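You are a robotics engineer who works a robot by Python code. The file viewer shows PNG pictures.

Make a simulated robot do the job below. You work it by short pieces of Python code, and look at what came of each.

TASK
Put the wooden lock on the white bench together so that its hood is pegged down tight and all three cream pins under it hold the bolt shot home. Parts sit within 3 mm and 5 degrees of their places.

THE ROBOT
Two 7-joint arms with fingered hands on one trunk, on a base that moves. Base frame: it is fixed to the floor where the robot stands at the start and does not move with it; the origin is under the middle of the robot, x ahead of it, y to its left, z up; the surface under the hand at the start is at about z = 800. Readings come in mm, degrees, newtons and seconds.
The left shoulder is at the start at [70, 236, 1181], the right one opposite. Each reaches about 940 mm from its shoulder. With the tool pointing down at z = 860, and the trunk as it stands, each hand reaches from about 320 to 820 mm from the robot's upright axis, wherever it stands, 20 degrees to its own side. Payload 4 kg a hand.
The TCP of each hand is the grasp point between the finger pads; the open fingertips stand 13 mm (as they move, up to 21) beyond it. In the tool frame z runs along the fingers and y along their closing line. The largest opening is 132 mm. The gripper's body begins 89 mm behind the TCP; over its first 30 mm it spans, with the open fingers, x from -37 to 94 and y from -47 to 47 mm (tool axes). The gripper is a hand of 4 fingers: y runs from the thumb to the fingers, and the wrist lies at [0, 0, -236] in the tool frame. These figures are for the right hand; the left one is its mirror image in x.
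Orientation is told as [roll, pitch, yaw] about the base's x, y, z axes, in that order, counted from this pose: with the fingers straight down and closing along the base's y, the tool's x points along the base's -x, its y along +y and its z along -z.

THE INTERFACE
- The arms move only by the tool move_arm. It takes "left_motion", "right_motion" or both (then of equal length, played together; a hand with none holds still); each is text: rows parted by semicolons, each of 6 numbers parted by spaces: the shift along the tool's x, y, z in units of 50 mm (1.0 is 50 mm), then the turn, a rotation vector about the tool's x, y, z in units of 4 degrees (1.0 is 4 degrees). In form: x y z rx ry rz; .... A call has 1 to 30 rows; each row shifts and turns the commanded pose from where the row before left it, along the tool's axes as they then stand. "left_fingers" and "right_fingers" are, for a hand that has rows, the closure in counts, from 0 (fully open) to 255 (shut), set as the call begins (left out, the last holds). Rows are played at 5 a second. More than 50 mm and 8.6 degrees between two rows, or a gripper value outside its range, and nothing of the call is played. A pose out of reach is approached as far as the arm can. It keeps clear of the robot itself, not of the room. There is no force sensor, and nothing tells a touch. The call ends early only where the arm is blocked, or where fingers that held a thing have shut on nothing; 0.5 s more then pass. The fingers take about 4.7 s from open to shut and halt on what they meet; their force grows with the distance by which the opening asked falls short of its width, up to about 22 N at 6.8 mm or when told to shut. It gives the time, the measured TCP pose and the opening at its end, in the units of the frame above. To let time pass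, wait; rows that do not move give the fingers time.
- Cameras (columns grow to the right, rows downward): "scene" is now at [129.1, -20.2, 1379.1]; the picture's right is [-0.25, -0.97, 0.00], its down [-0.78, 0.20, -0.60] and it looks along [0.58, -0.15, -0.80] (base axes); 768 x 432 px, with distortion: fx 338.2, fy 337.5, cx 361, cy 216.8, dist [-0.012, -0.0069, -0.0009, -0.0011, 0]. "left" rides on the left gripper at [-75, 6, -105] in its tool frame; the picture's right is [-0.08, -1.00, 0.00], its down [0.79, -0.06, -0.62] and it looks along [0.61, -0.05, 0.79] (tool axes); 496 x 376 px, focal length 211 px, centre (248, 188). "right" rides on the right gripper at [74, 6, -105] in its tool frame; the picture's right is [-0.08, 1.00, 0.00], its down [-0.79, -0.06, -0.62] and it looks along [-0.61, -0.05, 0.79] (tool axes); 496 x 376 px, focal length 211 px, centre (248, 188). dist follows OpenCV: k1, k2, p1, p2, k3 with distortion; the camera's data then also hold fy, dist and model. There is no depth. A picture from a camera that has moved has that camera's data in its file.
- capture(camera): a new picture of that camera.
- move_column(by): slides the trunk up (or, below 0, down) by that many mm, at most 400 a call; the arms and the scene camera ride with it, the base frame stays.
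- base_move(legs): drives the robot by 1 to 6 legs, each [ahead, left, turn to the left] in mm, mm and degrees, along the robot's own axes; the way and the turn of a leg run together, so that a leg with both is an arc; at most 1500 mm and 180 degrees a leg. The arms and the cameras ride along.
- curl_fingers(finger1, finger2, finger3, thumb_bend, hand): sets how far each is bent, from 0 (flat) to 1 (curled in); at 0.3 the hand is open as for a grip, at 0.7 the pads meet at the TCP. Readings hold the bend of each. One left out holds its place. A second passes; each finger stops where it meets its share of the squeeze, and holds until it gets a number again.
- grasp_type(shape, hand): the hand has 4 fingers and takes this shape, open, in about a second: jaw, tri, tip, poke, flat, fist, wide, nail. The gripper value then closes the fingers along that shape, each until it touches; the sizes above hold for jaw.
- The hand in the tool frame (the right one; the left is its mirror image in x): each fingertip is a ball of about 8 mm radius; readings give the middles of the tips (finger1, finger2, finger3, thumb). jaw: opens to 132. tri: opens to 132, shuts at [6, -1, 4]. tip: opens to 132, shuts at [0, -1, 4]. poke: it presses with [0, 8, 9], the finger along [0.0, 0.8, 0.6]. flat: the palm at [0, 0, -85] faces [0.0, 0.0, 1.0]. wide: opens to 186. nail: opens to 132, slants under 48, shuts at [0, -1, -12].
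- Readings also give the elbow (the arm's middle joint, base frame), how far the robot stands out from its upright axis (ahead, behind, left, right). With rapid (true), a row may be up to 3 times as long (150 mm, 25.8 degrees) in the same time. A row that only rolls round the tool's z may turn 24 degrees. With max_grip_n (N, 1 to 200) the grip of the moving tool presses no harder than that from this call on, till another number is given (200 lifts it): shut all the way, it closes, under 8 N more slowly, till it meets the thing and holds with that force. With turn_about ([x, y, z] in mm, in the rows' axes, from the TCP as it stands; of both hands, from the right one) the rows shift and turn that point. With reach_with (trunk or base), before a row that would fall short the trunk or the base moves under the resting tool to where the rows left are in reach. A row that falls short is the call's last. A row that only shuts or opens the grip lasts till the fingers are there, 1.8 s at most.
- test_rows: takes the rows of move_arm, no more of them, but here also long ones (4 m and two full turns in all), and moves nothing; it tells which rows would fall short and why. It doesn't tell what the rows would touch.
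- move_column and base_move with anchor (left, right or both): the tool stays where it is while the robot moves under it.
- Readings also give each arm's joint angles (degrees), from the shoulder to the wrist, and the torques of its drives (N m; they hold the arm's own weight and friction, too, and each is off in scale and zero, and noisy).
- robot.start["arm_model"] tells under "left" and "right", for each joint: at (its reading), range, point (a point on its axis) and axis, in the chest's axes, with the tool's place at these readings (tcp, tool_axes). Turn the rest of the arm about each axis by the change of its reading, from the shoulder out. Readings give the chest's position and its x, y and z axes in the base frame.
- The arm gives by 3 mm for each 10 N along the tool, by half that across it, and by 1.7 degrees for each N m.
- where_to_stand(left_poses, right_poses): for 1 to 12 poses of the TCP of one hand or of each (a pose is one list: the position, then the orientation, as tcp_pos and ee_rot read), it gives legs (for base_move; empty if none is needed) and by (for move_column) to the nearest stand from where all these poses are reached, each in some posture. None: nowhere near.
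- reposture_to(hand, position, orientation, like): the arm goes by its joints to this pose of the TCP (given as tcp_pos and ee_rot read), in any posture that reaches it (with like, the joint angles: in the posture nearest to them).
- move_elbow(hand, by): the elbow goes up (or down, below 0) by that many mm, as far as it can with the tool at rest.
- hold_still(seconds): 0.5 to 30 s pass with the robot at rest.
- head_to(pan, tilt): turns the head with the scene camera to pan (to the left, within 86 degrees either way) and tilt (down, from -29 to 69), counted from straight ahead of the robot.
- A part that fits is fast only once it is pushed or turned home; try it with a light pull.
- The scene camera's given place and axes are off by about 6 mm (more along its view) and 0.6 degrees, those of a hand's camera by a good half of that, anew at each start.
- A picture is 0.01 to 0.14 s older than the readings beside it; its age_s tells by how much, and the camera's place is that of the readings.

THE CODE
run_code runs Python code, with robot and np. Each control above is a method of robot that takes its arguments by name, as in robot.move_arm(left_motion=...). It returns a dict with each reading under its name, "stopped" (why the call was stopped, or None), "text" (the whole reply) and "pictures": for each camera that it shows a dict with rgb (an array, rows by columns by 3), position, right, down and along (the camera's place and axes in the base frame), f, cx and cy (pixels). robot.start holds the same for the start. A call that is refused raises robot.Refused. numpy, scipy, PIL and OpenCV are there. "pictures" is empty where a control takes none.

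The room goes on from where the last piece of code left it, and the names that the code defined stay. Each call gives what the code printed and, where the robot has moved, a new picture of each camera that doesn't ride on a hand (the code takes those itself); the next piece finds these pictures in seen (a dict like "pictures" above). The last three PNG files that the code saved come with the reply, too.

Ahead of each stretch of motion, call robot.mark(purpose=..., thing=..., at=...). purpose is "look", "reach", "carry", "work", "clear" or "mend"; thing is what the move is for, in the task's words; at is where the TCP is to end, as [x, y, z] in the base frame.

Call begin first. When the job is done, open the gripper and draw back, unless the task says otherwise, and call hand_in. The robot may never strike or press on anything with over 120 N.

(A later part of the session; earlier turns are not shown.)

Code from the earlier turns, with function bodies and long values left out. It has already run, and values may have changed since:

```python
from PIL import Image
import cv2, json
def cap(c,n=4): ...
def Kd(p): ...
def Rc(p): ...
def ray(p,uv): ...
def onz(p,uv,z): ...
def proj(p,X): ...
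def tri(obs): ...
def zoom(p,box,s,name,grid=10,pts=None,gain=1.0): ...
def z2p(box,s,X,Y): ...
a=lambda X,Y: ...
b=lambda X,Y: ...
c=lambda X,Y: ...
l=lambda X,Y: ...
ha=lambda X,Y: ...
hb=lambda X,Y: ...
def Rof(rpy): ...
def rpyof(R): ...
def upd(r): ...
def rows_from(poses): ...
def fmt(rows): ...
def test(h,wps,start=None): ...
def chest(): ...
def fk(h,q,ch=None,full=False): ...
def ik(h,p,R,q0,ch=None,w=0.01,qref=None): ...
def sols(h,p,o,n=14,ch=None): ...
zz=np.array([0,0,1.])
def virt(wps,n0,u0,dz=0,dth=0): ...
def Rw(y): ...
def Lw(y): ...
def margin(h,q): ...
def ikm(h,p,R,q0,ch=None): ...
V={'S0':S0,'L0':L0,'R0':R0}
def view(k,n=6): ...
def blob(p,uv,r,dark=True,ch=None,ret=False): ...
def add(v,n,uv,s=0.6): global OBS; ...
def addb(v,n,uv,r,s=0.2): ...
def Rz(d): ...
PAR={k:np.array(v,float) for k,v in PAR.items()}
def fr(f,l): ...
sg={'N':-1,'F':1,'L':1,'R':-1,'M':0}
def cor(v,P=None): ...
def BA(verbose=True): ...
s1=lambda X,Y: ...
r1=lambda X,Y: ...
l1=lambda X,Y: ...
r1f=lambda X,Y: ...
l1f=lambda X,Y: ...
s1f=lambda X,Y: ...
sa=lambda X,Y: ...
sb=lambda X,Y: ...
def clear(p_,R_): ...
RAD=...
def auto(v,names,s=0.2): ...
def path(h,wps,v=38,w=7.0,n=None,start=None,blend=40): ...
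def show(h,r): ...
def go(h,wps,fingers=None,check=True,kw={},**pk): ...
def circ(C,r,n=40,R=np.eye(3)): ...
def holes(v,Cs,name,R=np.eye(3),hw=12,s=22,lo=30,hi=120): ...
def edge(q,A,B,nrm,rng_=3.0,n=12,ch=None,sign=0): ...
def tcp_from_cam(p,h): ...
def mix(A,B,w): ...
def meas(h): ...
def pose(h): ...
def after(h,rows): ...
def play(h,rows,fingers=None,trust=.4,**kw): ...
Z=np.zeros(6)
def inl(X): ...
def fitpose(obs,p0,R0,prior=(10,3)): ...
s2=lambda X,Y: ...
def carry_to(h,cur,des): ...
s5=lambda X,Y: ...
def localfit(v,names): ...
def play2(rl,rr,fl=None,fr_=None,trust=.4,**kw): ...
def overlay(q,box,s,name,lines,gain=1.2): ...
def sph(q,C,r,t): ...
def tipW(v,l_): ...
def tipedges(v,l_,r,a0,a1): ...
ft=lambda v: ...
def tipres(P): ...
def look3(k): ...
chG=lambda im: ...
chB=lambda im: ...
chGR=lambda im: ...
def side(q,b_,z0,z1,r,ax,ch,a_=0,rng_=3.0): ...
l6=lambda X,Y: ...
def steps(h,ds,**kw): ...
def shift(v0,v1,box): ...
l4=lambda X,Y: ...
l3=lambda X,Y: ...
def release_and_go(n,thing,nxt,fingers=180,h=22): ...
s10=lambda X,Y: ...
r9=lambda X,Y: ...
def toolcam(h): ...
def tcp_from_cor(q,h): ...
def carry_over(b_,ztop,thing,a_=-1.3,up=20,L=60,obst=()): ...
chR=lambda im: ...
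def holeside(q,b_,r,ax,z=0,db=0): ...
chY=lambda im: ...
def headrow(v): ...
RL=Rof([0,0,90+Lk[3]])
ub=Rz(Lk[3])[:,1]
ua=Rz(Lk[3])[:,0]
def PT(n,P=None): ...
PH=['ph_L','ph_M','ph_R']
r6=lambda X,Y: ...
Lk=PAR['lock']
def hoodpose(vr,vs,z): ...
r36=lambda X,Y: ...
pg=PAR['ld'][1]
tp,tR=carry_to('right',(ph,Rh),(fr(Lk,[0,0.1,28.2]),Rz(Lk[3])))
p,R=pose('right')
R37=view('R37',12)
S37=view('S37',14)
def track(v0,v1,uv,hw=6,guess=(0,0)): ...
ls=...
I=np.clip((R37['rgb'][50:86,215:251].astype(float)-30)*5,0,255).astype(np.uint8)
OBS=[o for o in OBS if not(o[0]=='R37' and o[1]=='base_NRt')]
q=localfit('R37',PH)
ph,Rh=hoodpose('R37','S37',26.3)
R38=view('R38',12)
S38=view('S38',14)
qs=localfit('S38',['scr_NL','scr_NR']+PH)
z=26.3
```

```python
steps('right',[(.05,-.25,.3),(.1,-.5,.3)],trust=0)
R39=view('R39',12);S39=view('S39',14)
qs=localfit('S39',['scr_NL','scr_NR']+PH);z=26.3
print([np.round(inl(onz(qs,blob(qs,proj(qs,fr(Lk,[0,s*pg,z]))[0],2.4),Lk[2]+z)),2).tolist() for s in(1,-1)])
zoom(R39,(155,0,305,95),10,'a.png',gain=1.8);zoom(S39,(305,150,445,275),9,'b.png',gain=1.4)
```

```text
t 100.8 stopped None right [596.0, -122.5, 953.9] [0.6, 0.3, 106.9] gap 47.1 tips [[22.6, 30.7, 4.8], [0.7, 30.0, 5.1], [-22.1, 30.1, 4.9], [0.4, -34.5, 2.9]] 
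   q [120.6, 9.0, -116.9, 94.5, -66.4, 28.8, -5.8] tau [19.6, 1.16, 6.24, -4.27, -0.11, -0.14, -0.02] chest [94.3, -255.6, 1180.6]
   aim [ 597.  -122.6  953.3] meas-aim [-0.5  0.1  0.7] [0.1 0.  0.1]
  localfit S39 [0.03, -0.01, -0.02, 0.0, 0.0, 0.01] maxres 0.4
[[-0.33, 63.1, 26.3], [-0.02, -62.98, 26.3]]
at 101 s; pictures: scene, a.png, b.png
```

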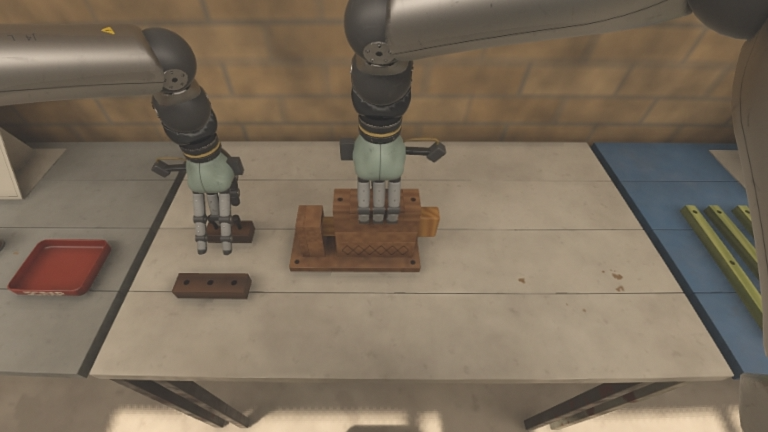

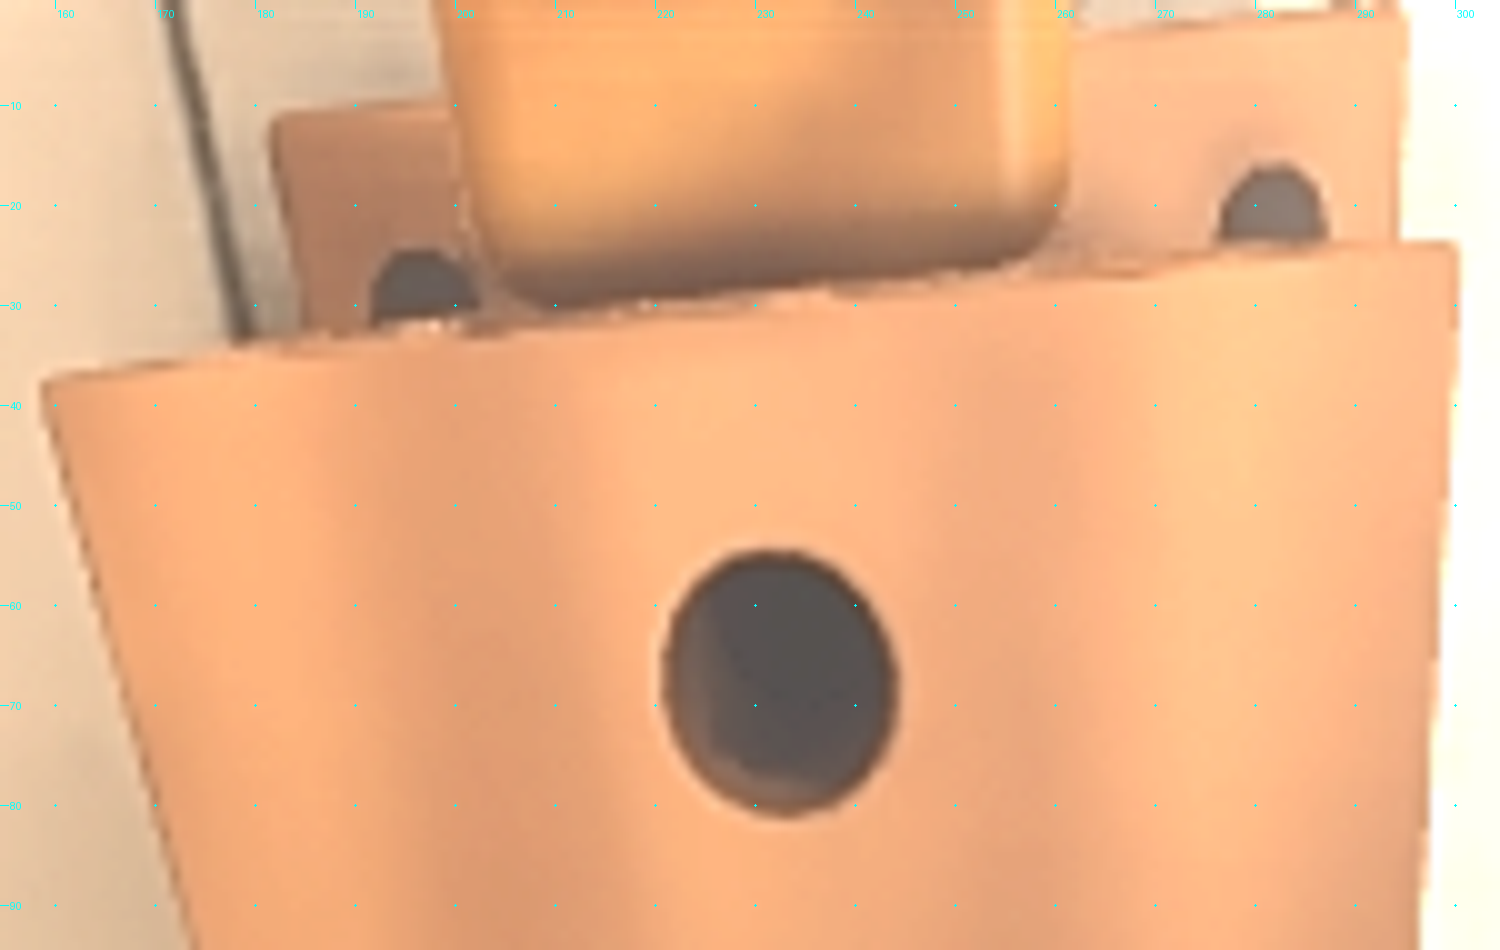

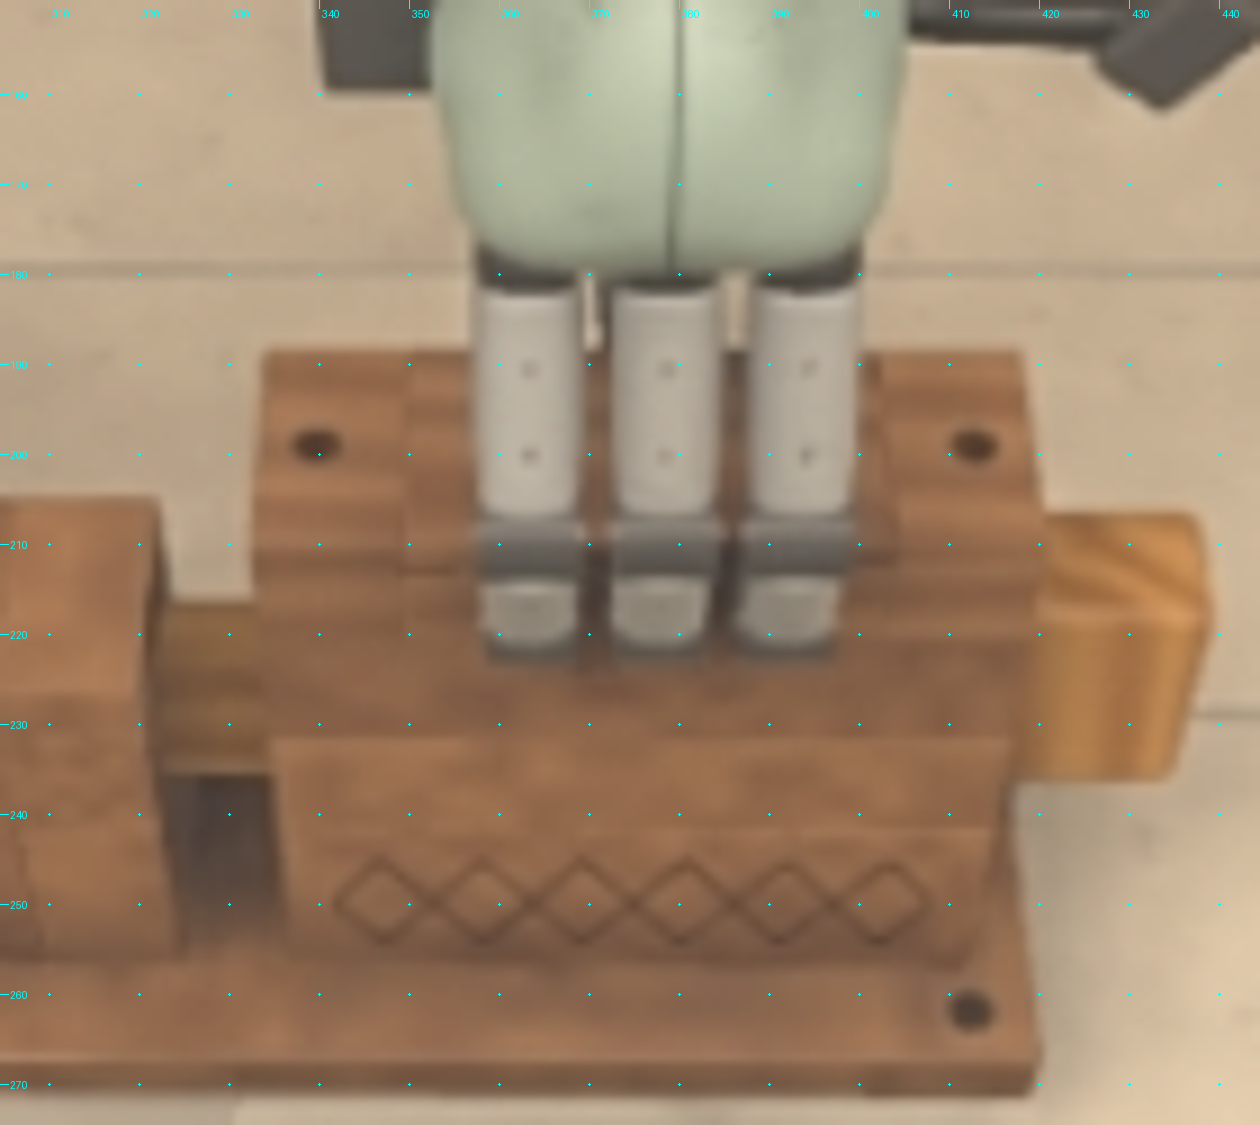

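```python
p,R=pose('right');rest=fr(Lk,[-95,-285,105])
robot.mark(purpose='clear',thing='hood',at=rest.tolist())
play('right',[Z],fingers=100)
L40=view('L40',8)
for o in [o for o in OBS if o[0]=='L34' and o[1].startswith(('grack','peg'))]: add('L40',o[1],track('L34','L40',o[2],14 if 'peg' in o[1] else 6),.4)
ql=localfit('L40',['scr_NL','scr_FL']);T=tcp_from_cor(ql,'left');print(T[0],pose('left')[0])
X=onz(ql,[o for o in OBS if o[0]=='L40' and o[1]=='peg_R'][0][2],PT('peg_R')[2]);print(X,PT('peg_R'))
d=X-1.4*ua+[0,0,-1.8]-T[0];print(d);assert np.abs(d[:2]).max()<4
p,R=pose('right')
rr=path('right',[(p+[0,0,50],R),(rest,Rof([0,0,92]))],v=34,blend=25)
pl,Rl=pose('left');rl=path('left',[(pl+d,RL)],n=5);rl=[Z]*(len(rr)-5)+rl
robot.mark(purpose='reach',thing='first peg',at=(pl+d).tolist())
play2(rl,rr)
L41=view('L41',8);S41=view('S41',14);R41=view('R41',10)
qs=localfit('S41',['scr_NL','scr_NR']+PH)
print([np.round(inl(onz(qs,blob(qs,proj(qs,fr(Lk,[0,s*pg,z]))[0],2.4),Lk[2]+z)),2).tolist() for s in(1,-1)])
zoom(L41,(170,100,330,240),7,'a.png',gain=1.6);zoom(S41,(305,150,445,275),9,'b.png',gain=1.4);zoom(R41,(0,0,496,376),3,'c.png',grid=0)
```

```text
t 102.4 stopped None right [596.1, -122.7, 953.4] [0.6, 0.3, 106.9] gap 78.5 tips [[23.5, 47.7, 5.5], [0.0, 47.6, 5.9], [-23.2, 48.1, 5.0], [-0.6, -50.3, 2.6]] 
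   q [120.5, 9.0, -116.9, 94.5, -66.4, 28.8, -5.8] tau [19.14, 0.24, 6.38, -4.41, 0.02, -0.04, -0.06] chest [94.3, -255.6, 1180.6]
   aim [ 597.  -122.6  953.3] meas-aim [-0.9  0.2 -0.1] [0.1 0.  0.1]
  localfit L40 [-0.38, 0.05, 1.57, -0.03, 0.04, -0.06] maxres 2.8
[553.6 163.2 883.4] [553.2 162.7 884.4]
[554.4 163.  862.3] [554.5 163.2 862.3]
[ -0.5  -0.6 -22.9]
t 106.2 stopped None left [553.3, 162.6, 860.8] [0.0, 0.0, 106.7] gap 36.5 tips [[-23.2, 101.2, -10.9], [0.3, 26.4, 4.7], [23.1, 101.9, -11.9], [0.1, -27.7, 4.4]] 
   q [112.9, 37.4, -127.3, 94.8, -65.6, 15.9, -35.4] tau [23.05, -2.39, 7.01, -2.17, -0.01, -0.01, 0.04] chest [94.8, -256.6, 1181.0]
   aim [552.6 162.1 861.6] meas-aim [ 1.2  0.6 -1.5] [ 0. -0. -0.]
t 106.2 stopped None right [588.1, -421.8, 1041.4] [0.2, 0.0, 92.1] gap 78.5 tips [[23.5, 47.7, 5.5], [0.0, 47.6, 5.9], [-23.2, 48.1, 5.0], [-0.6, -50.3, 2.6]] 
   q [147.6, 53.3, -129.6, 122.6, -81.9, 31.4, -15.1] tau [11.51, -10.21, 6.6, -4.68, 0.14, 0.0, -0.03] chest [94.8, -256.6, 1181.0]
   aim [ 589.3 -421.2 1040.3] meas-aim [-0.4 -0.5  0.2] [0.1 0.  0.1]
  localfit S41 [-0.02, 0.02, 0.1, -0.0, -0.0, 0.01] maxres 0.5
[[0.04, 62.77, 26.3], [0.4, -63.04, 26.3]]
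at 106 s; pictures: scene, a.png, b.png, c.png
```

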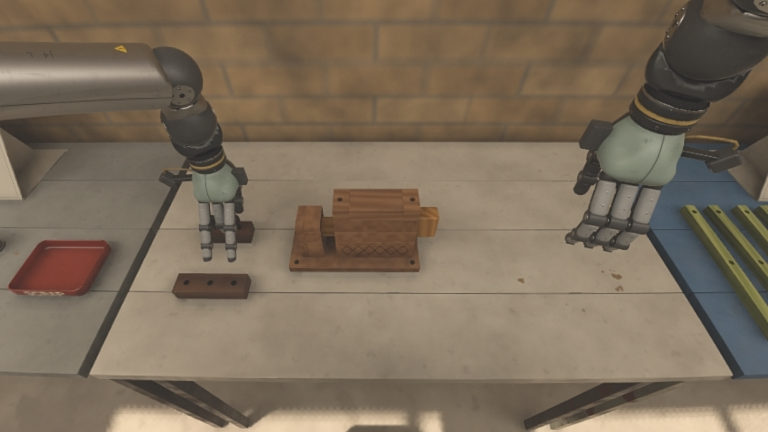

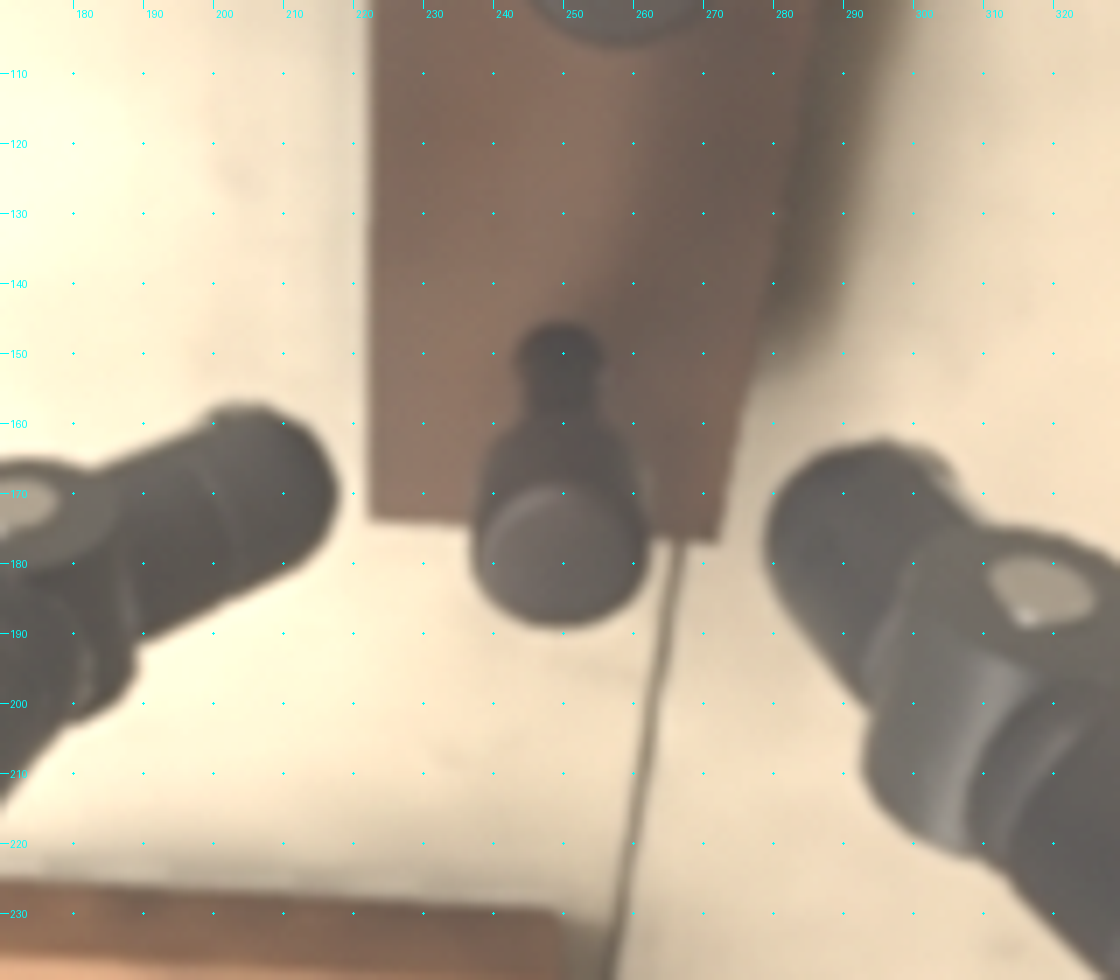

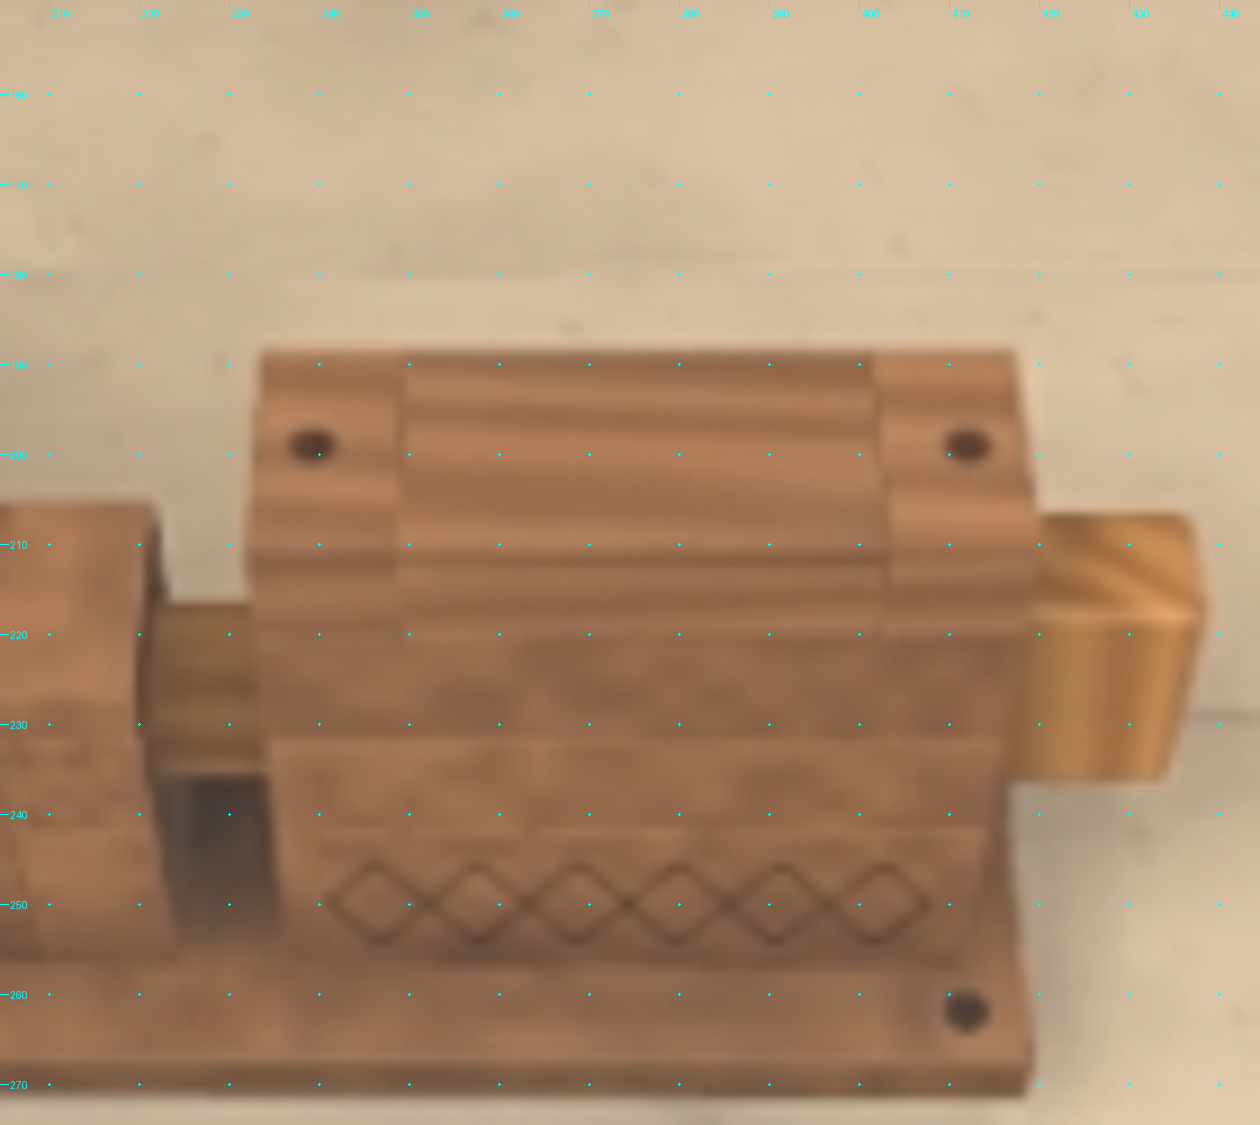

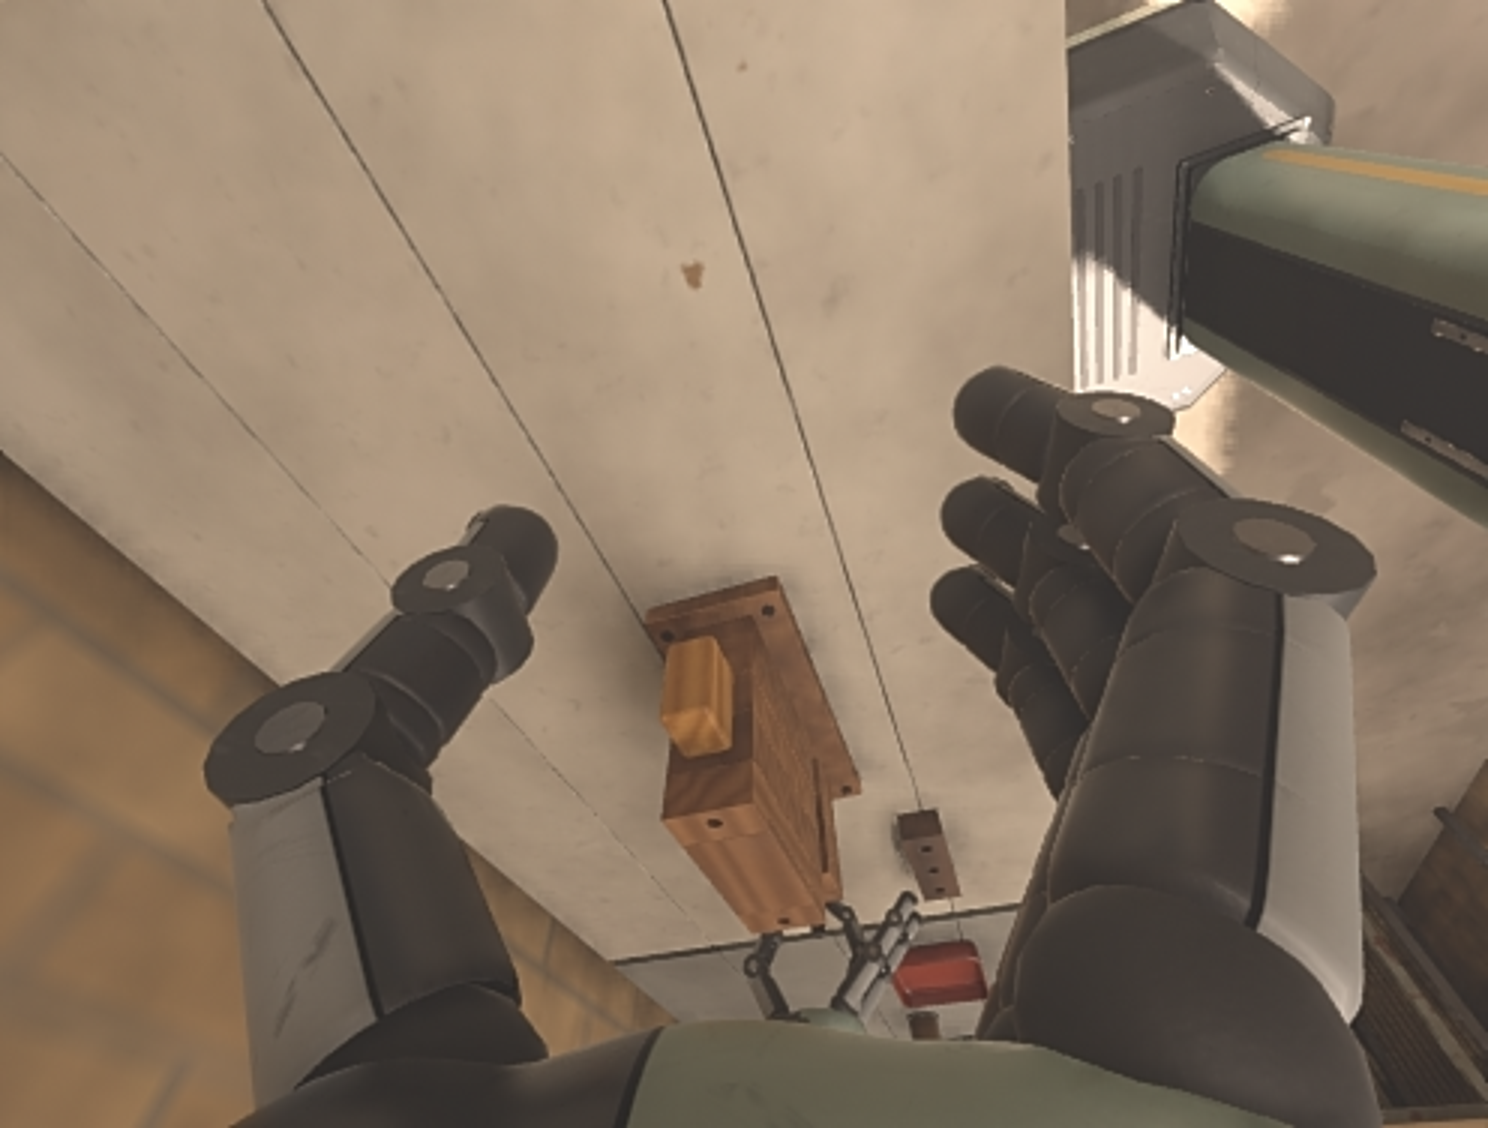

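```python
r=play('left',[Z],fingers=255,max_grip_n=12)
assert 10<r['left_finger_gap']<18
carry_over(-62.9,94,'first peg',a_=-1.5,L=60,up=14,obst=[(60,27)])
def look3(k):
    l_=view('L%d'%k,10);s_=view('S%d'%k,12);r_=view('R%d'%k,10)
    zoom(l_,(170,40,330,240),6,'a.png',gain=1.5);zoom(s_,(315,135,445,235),10,'b.png',gain=1.4);zoom(r_,(195,245,305,355),9,'c.png',gain=1.4)
look3(42)
```

```text
t 108.1 stopped None left [553.2, 162.6, 860.8] [0.0, 0.0, 106.7] gap 11.3 tips [[-23.2, 89.0, -1.7], [-0.1, 11.0, 4.9], [22.1, 92.0, -3.5], [0.1, -15.4, 3.1]] 
   q [112.8, 37.4, -127.4, 94.8, -65.6, 15.9, -35.4] tau [22.73, -2.92, 7.08, -2.19, 0.02, -0.03, 0.04] chest [94.7, -256.6, 1181.0]
   aim [553.1 162.4 861. ] meas-aim [ 0.6  0.4 -0.9] [ 0. -0. -0.]
clearance over 60 [21. 21.]
t 113.4 stopped None left [614.6, -182.0, 1030.6] [0.1, 0.2, 106.8] gap 11.3 tips [[-22.3, 78.6, 4.3], [-0.1, 11.0, 4.9], [22.9, 80.1, 3.0], [0.1, -15.4, 3.1]] 
   q [127.6, -6.3, -114.9, 78.3, -68.5, 42.2, -5.8] tau [21.6, 5.26, 5.08, -4.68, 0.03, -0.02, 0.01] chest [95.6, -257.6, 1182.6]
   aim [ 615.  -181.6 1029.3] meas-aim [-0.2 -0.4  1. ] [0.  0.3 0.1]
at 113 s; pictures: scene, a.png, b.png, c.png
```

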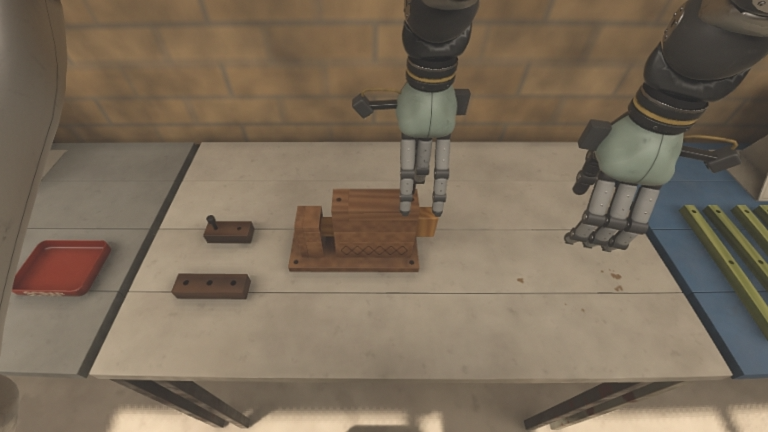

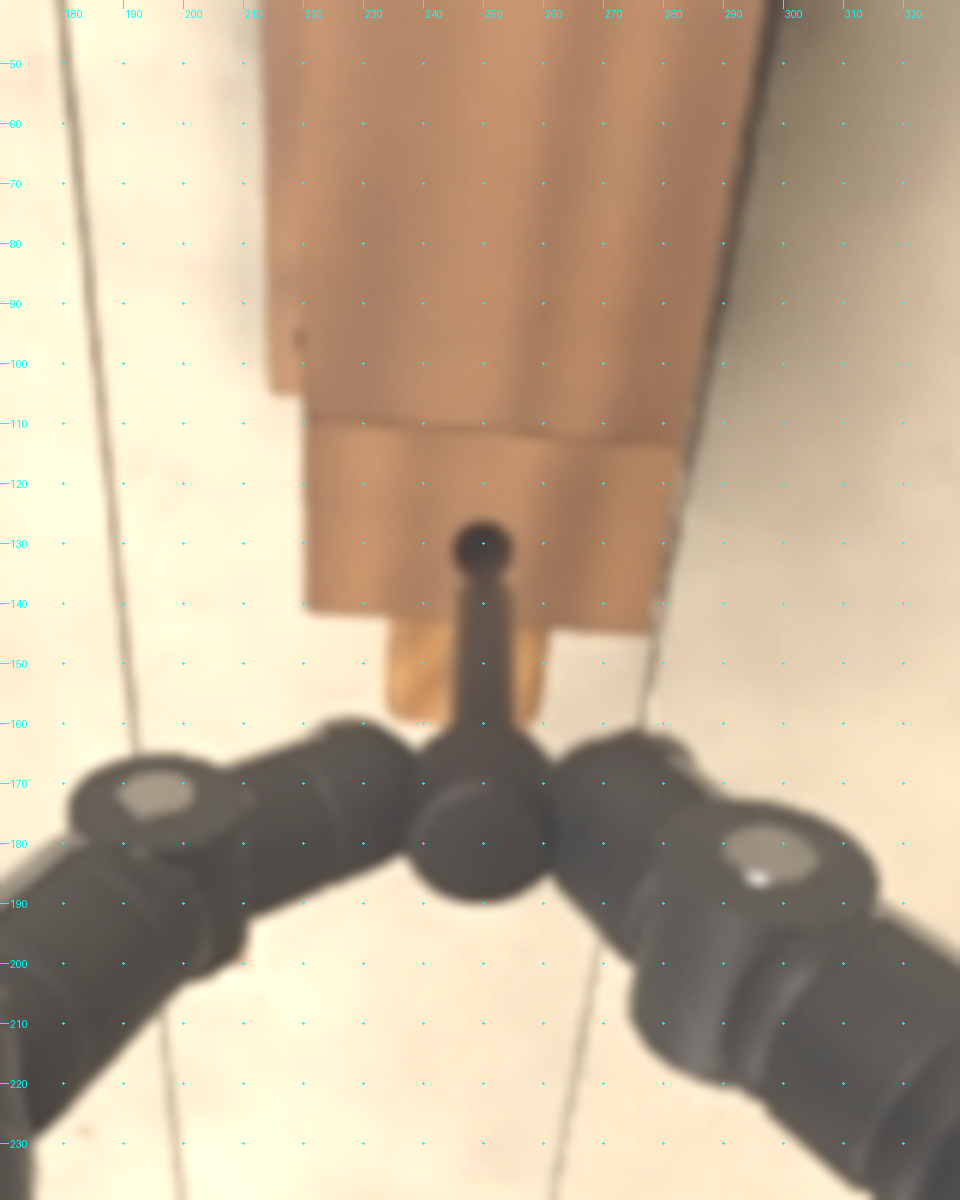

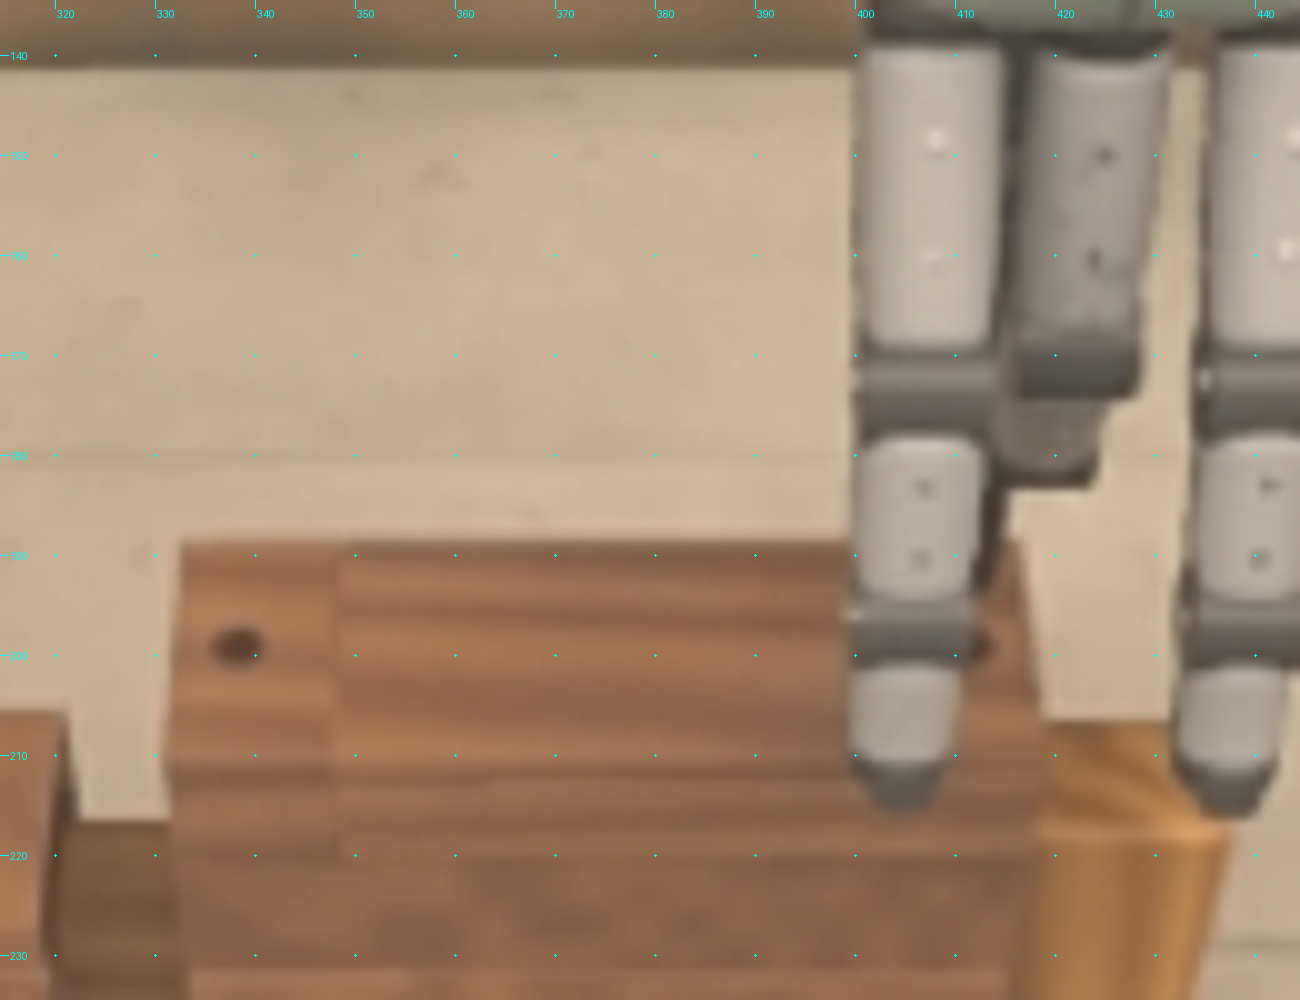

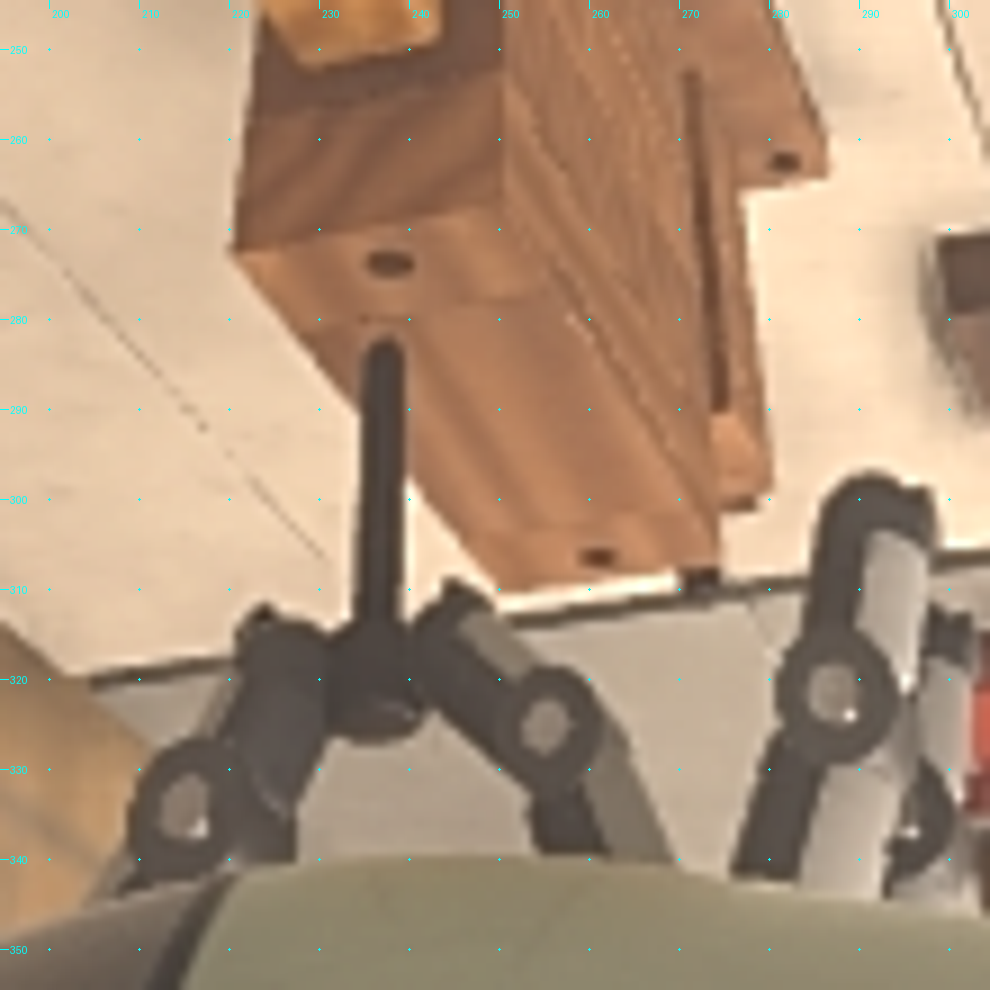

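```python
_PT2=PT
def PT(n,P=None):
    P=P or PAR; k,_,s=n.partition('_')
    if k=='H': return fr(P['lock'],[0,sg[s]*62.9,26.3])
    if k=='HC': return fr(P['lock'],[sg[s[0]]*25.75,sg[s[1]]*74.65,26.3])
    return _PT2(n,P)
RAD['H_L']=RAD['H_R']=4.5
r9=lambda X,Y:z2p((195,245),9,X,Y)
for n,xy in dict(HC_NR=(304,613),HC_FR=(650,635)).items(): add('L42',n,l6(*xy),.4)
add('L42','H_R',l6(483,549),.2)
ql=localfit('L42',[]);qs=localfit('S42',['H_L','scr_NL','scr_NR']+PH);qr=localfit('R42',['H_L','H_R','scr_NR','scr_FR'])
B_=-62.9
print('hole a',holeside(ql,B_,4.4,'a',z=26.3,db=.5))
for z0,z1 in[(46,54),(60,68),(68,76)]: print('a',z0,side(ql,B_,z0,z1,4,'a',chR,rng_=2.4),'R',side(qr,B_,z0,z1,4,'a',chR,rng_=2.6))
print('b right edge',[-4+edge(qs,fr(Lk,[0,B_-4,z0]),fr(Lk,[0,B_-4,z1]),ub,2.5,ch=chR,sign=-1) for z0,z1 in[(43,48),(54,60)]],'hole',-4.5+edge(qs,fr(Lk,[-.5,B_-4.5,26.3]),fr(Lk,[.5,B_-4.5,26.3]),ub,2.5,ch=chR,sign=-1))
X,e=tri([(ql,l6(480,843)),(qr,r9(374,722))]);print('head top',inl(X),e,inl(tcp_from_cor(ql,'left')[0]))
for q_,uv in[(ql,l6(485,572)),(qr,r9(384,339))]: print([inl(onz(q_,uv,Lk[2]+z)) for z in(39,41,43)])
```

```text
localfit L42 [-0.21, 0.2, 0.05, -0.01, -0.02, 0.01] maxres 0.8
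  localfit S42 [0.01, 0.02, 0.03, -0.01, 0.0, -0.0] maxres 0.2
  localfit R42 [-0.08, -0.43, 1.03, 0.1, -0.02, 0.06] maxres 1.9
hole a (-0.06, 8.2)
a 46 (0.1, 7.1) R (0.48, 8.1)
a 60 (-0.09, 7.1) R (-0.1, 7.8)
a 68 (-0.17, 7.2) R (-0.12, 8.3)
b right edge [-2.96, -3.42] hole -4.52
head top [ -0.4 -61.8  98.9] [array([0.5, 0.2]), array([ 0.2, -0.1])] [ -1.8 -63.5  94.8]
[array([ -0. , -60.6,  39. ]), array([ -0.1, -59.7,  41. ]), array([ -0.2, -58.8,  43. ])]
[array([  1.6, -60.5,  39. ]), array([  0.2, -64. ,  41. ]), array([ -1.2, -67.5,  43. ])]
at 113 s; pictures: none, as the robot has not moved
```

```python
robot.mark(purpose='carry',thing='first peg',at=fr(Lk,[-1.8,-63.5,42]).tolist())
steps('left',[(0,-.4,-3),(0,-.6,-9),(0,-.6,-13),(0,-.6,-16),(0,-.6,-19),(0,-.6,-23)])
look3(43)
```

```text
t 114.9 stopped None left [613.9, -180.9, 1007.9] [0.1, 0.2, 106.8] gap 11.3 tips [[-22.3, 78.6, 4.3], [-0.1, 11.0, 4.9], [22.9, 80.1, 3.0], [0.1, -15.4, 3.1]] 
   q [125.2, -5.8, -115.0, 79.8, -67.3, 39.2, -4.3] tau [21.66, 4.89, 5.52, -4.41, 0.08, -0.06, 0.1] chest [95.7, -257.5, 1182.6]
   aim [ 615.1 -182.3 1006.7] meas-aim [-0.6  0.7  1.3] [ 0.   0.1 -0. ]
at 115 s; pictures: scene, a.png, b.png, c.png
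```

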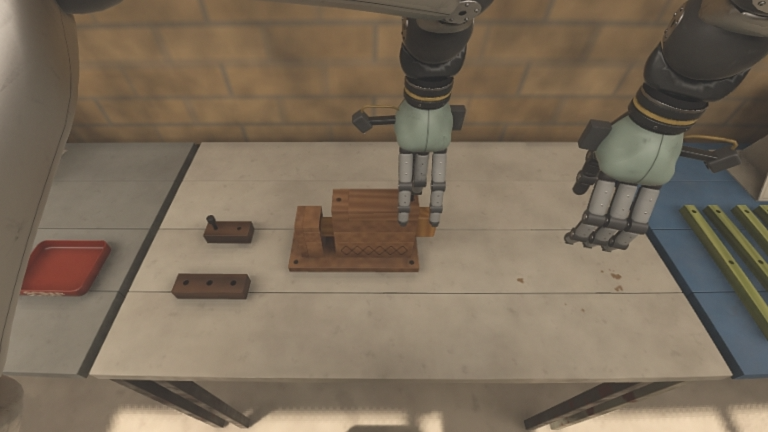

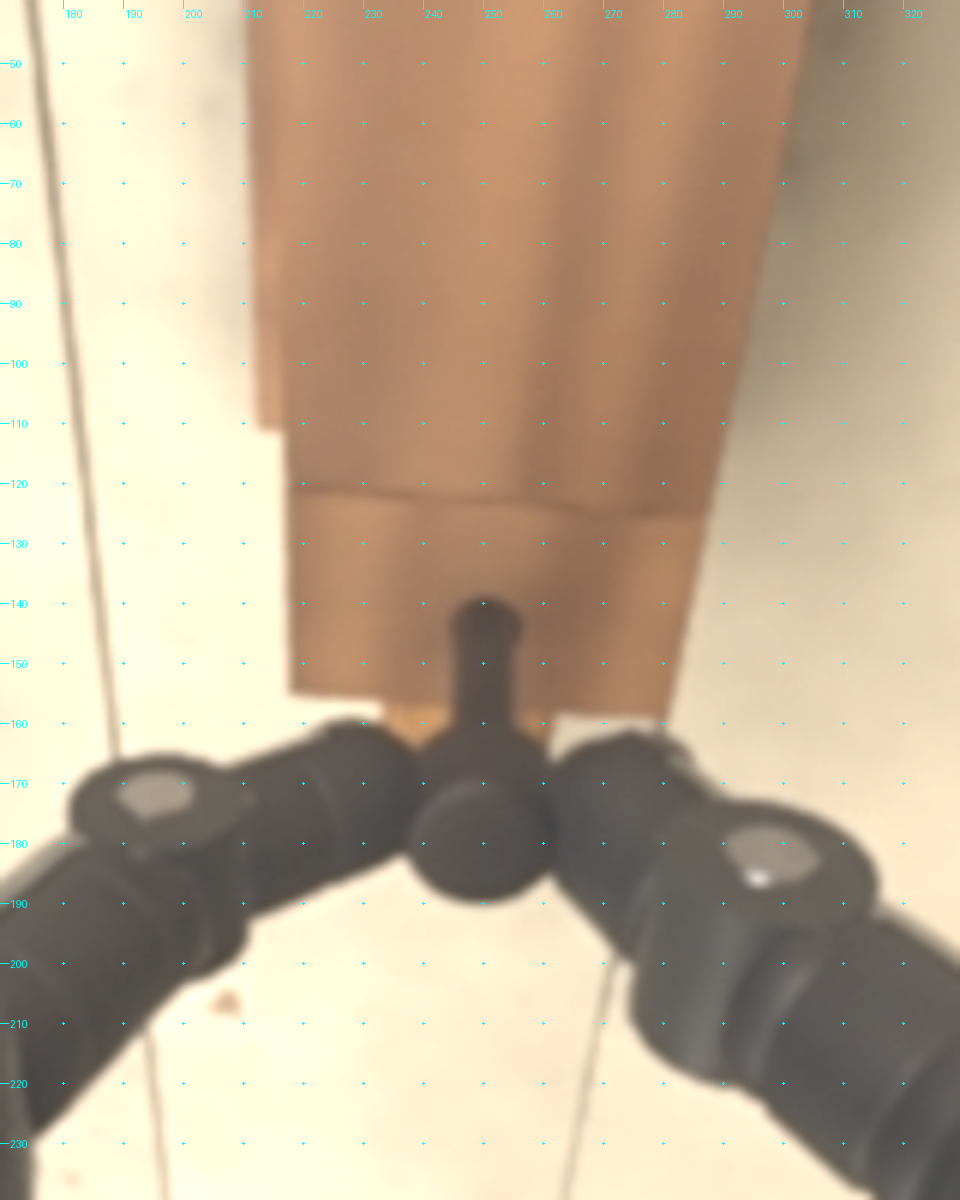

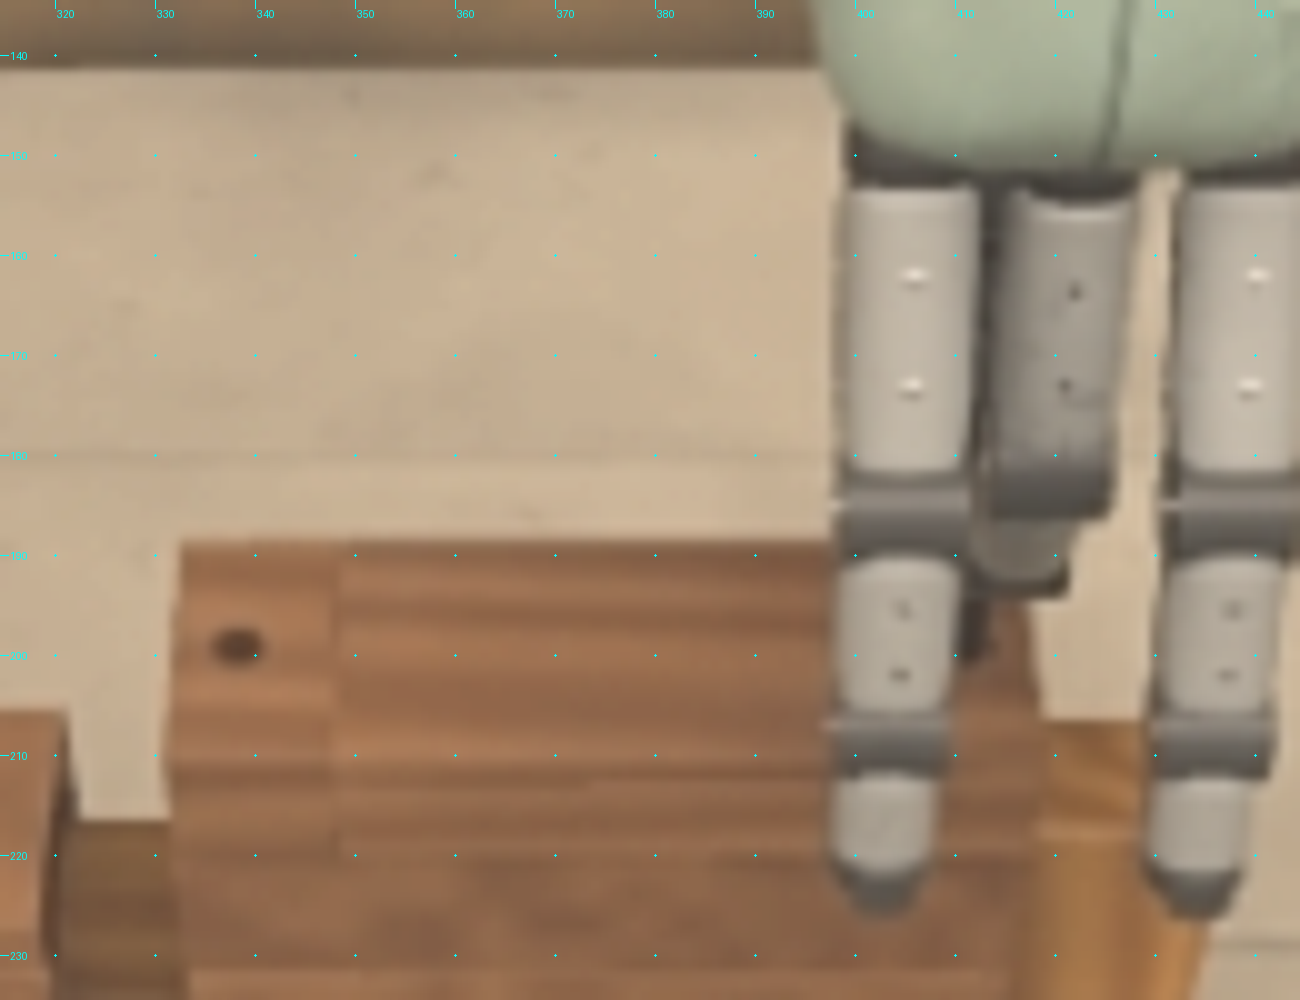

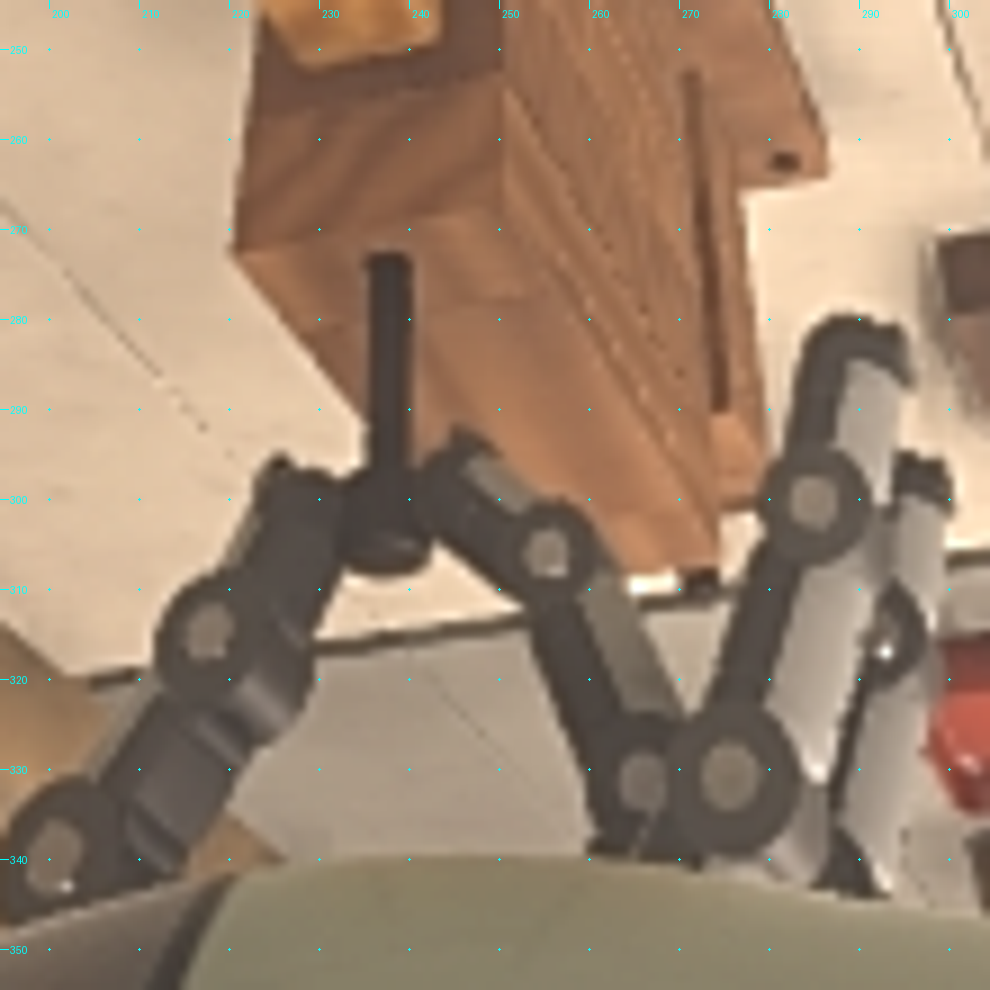

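```python
def pegrow(v):
    g=V[v]['rgb'].astype(float).mean(2)[182:204,246:254].mean(1); d=np.gradient(g); i=np.clip(d.argmax(),2,len(d)-3); w=np.maximum(d[i-2:i+3],0); return round(182+float((np.arange(i-2,i+3)*w).sum()/w.sum()),2)
steps('left',[(.3,0,-4),(.4,0,-10),(.4,0,-15),(.4,0,-18),(.4,0,-20.5),(.4,0,-23)],trust=.2)
look3(44);print([pegrow(v) for v in('L42','L43','L44')],inl(pose('left')[0]))
```

```text
t 116.6 stopped None left [614.4, -179.8, 988.6] [-0.1, 0.3, 106.7] gap 11.3 tips [[-22.3, 78.6, 4.3], [-0.1, 11.0, 4.9], [23.5, 76.6, 3.2], [-0.4, -14.9, 2.7]] 
   q [123.1, -5.8, -115.3, 80.3, -66.4, 37.0, -3.6] tau [16.3, 2.32, 3.33, -2.88, -0.04, -0.09, 0.07] chest [94.9, -256.7, 1182.2]
   aim [ 615.2 -181.9  984.2] meas-aim [-0.4  0.8  4.6] [-0.1  0.1 -0. ]
[190.06, 190.08, 191.22] [ -1.4 -63.1  49.8]
at 117 s; pictures: scene, a.png, b.png, c.png
```

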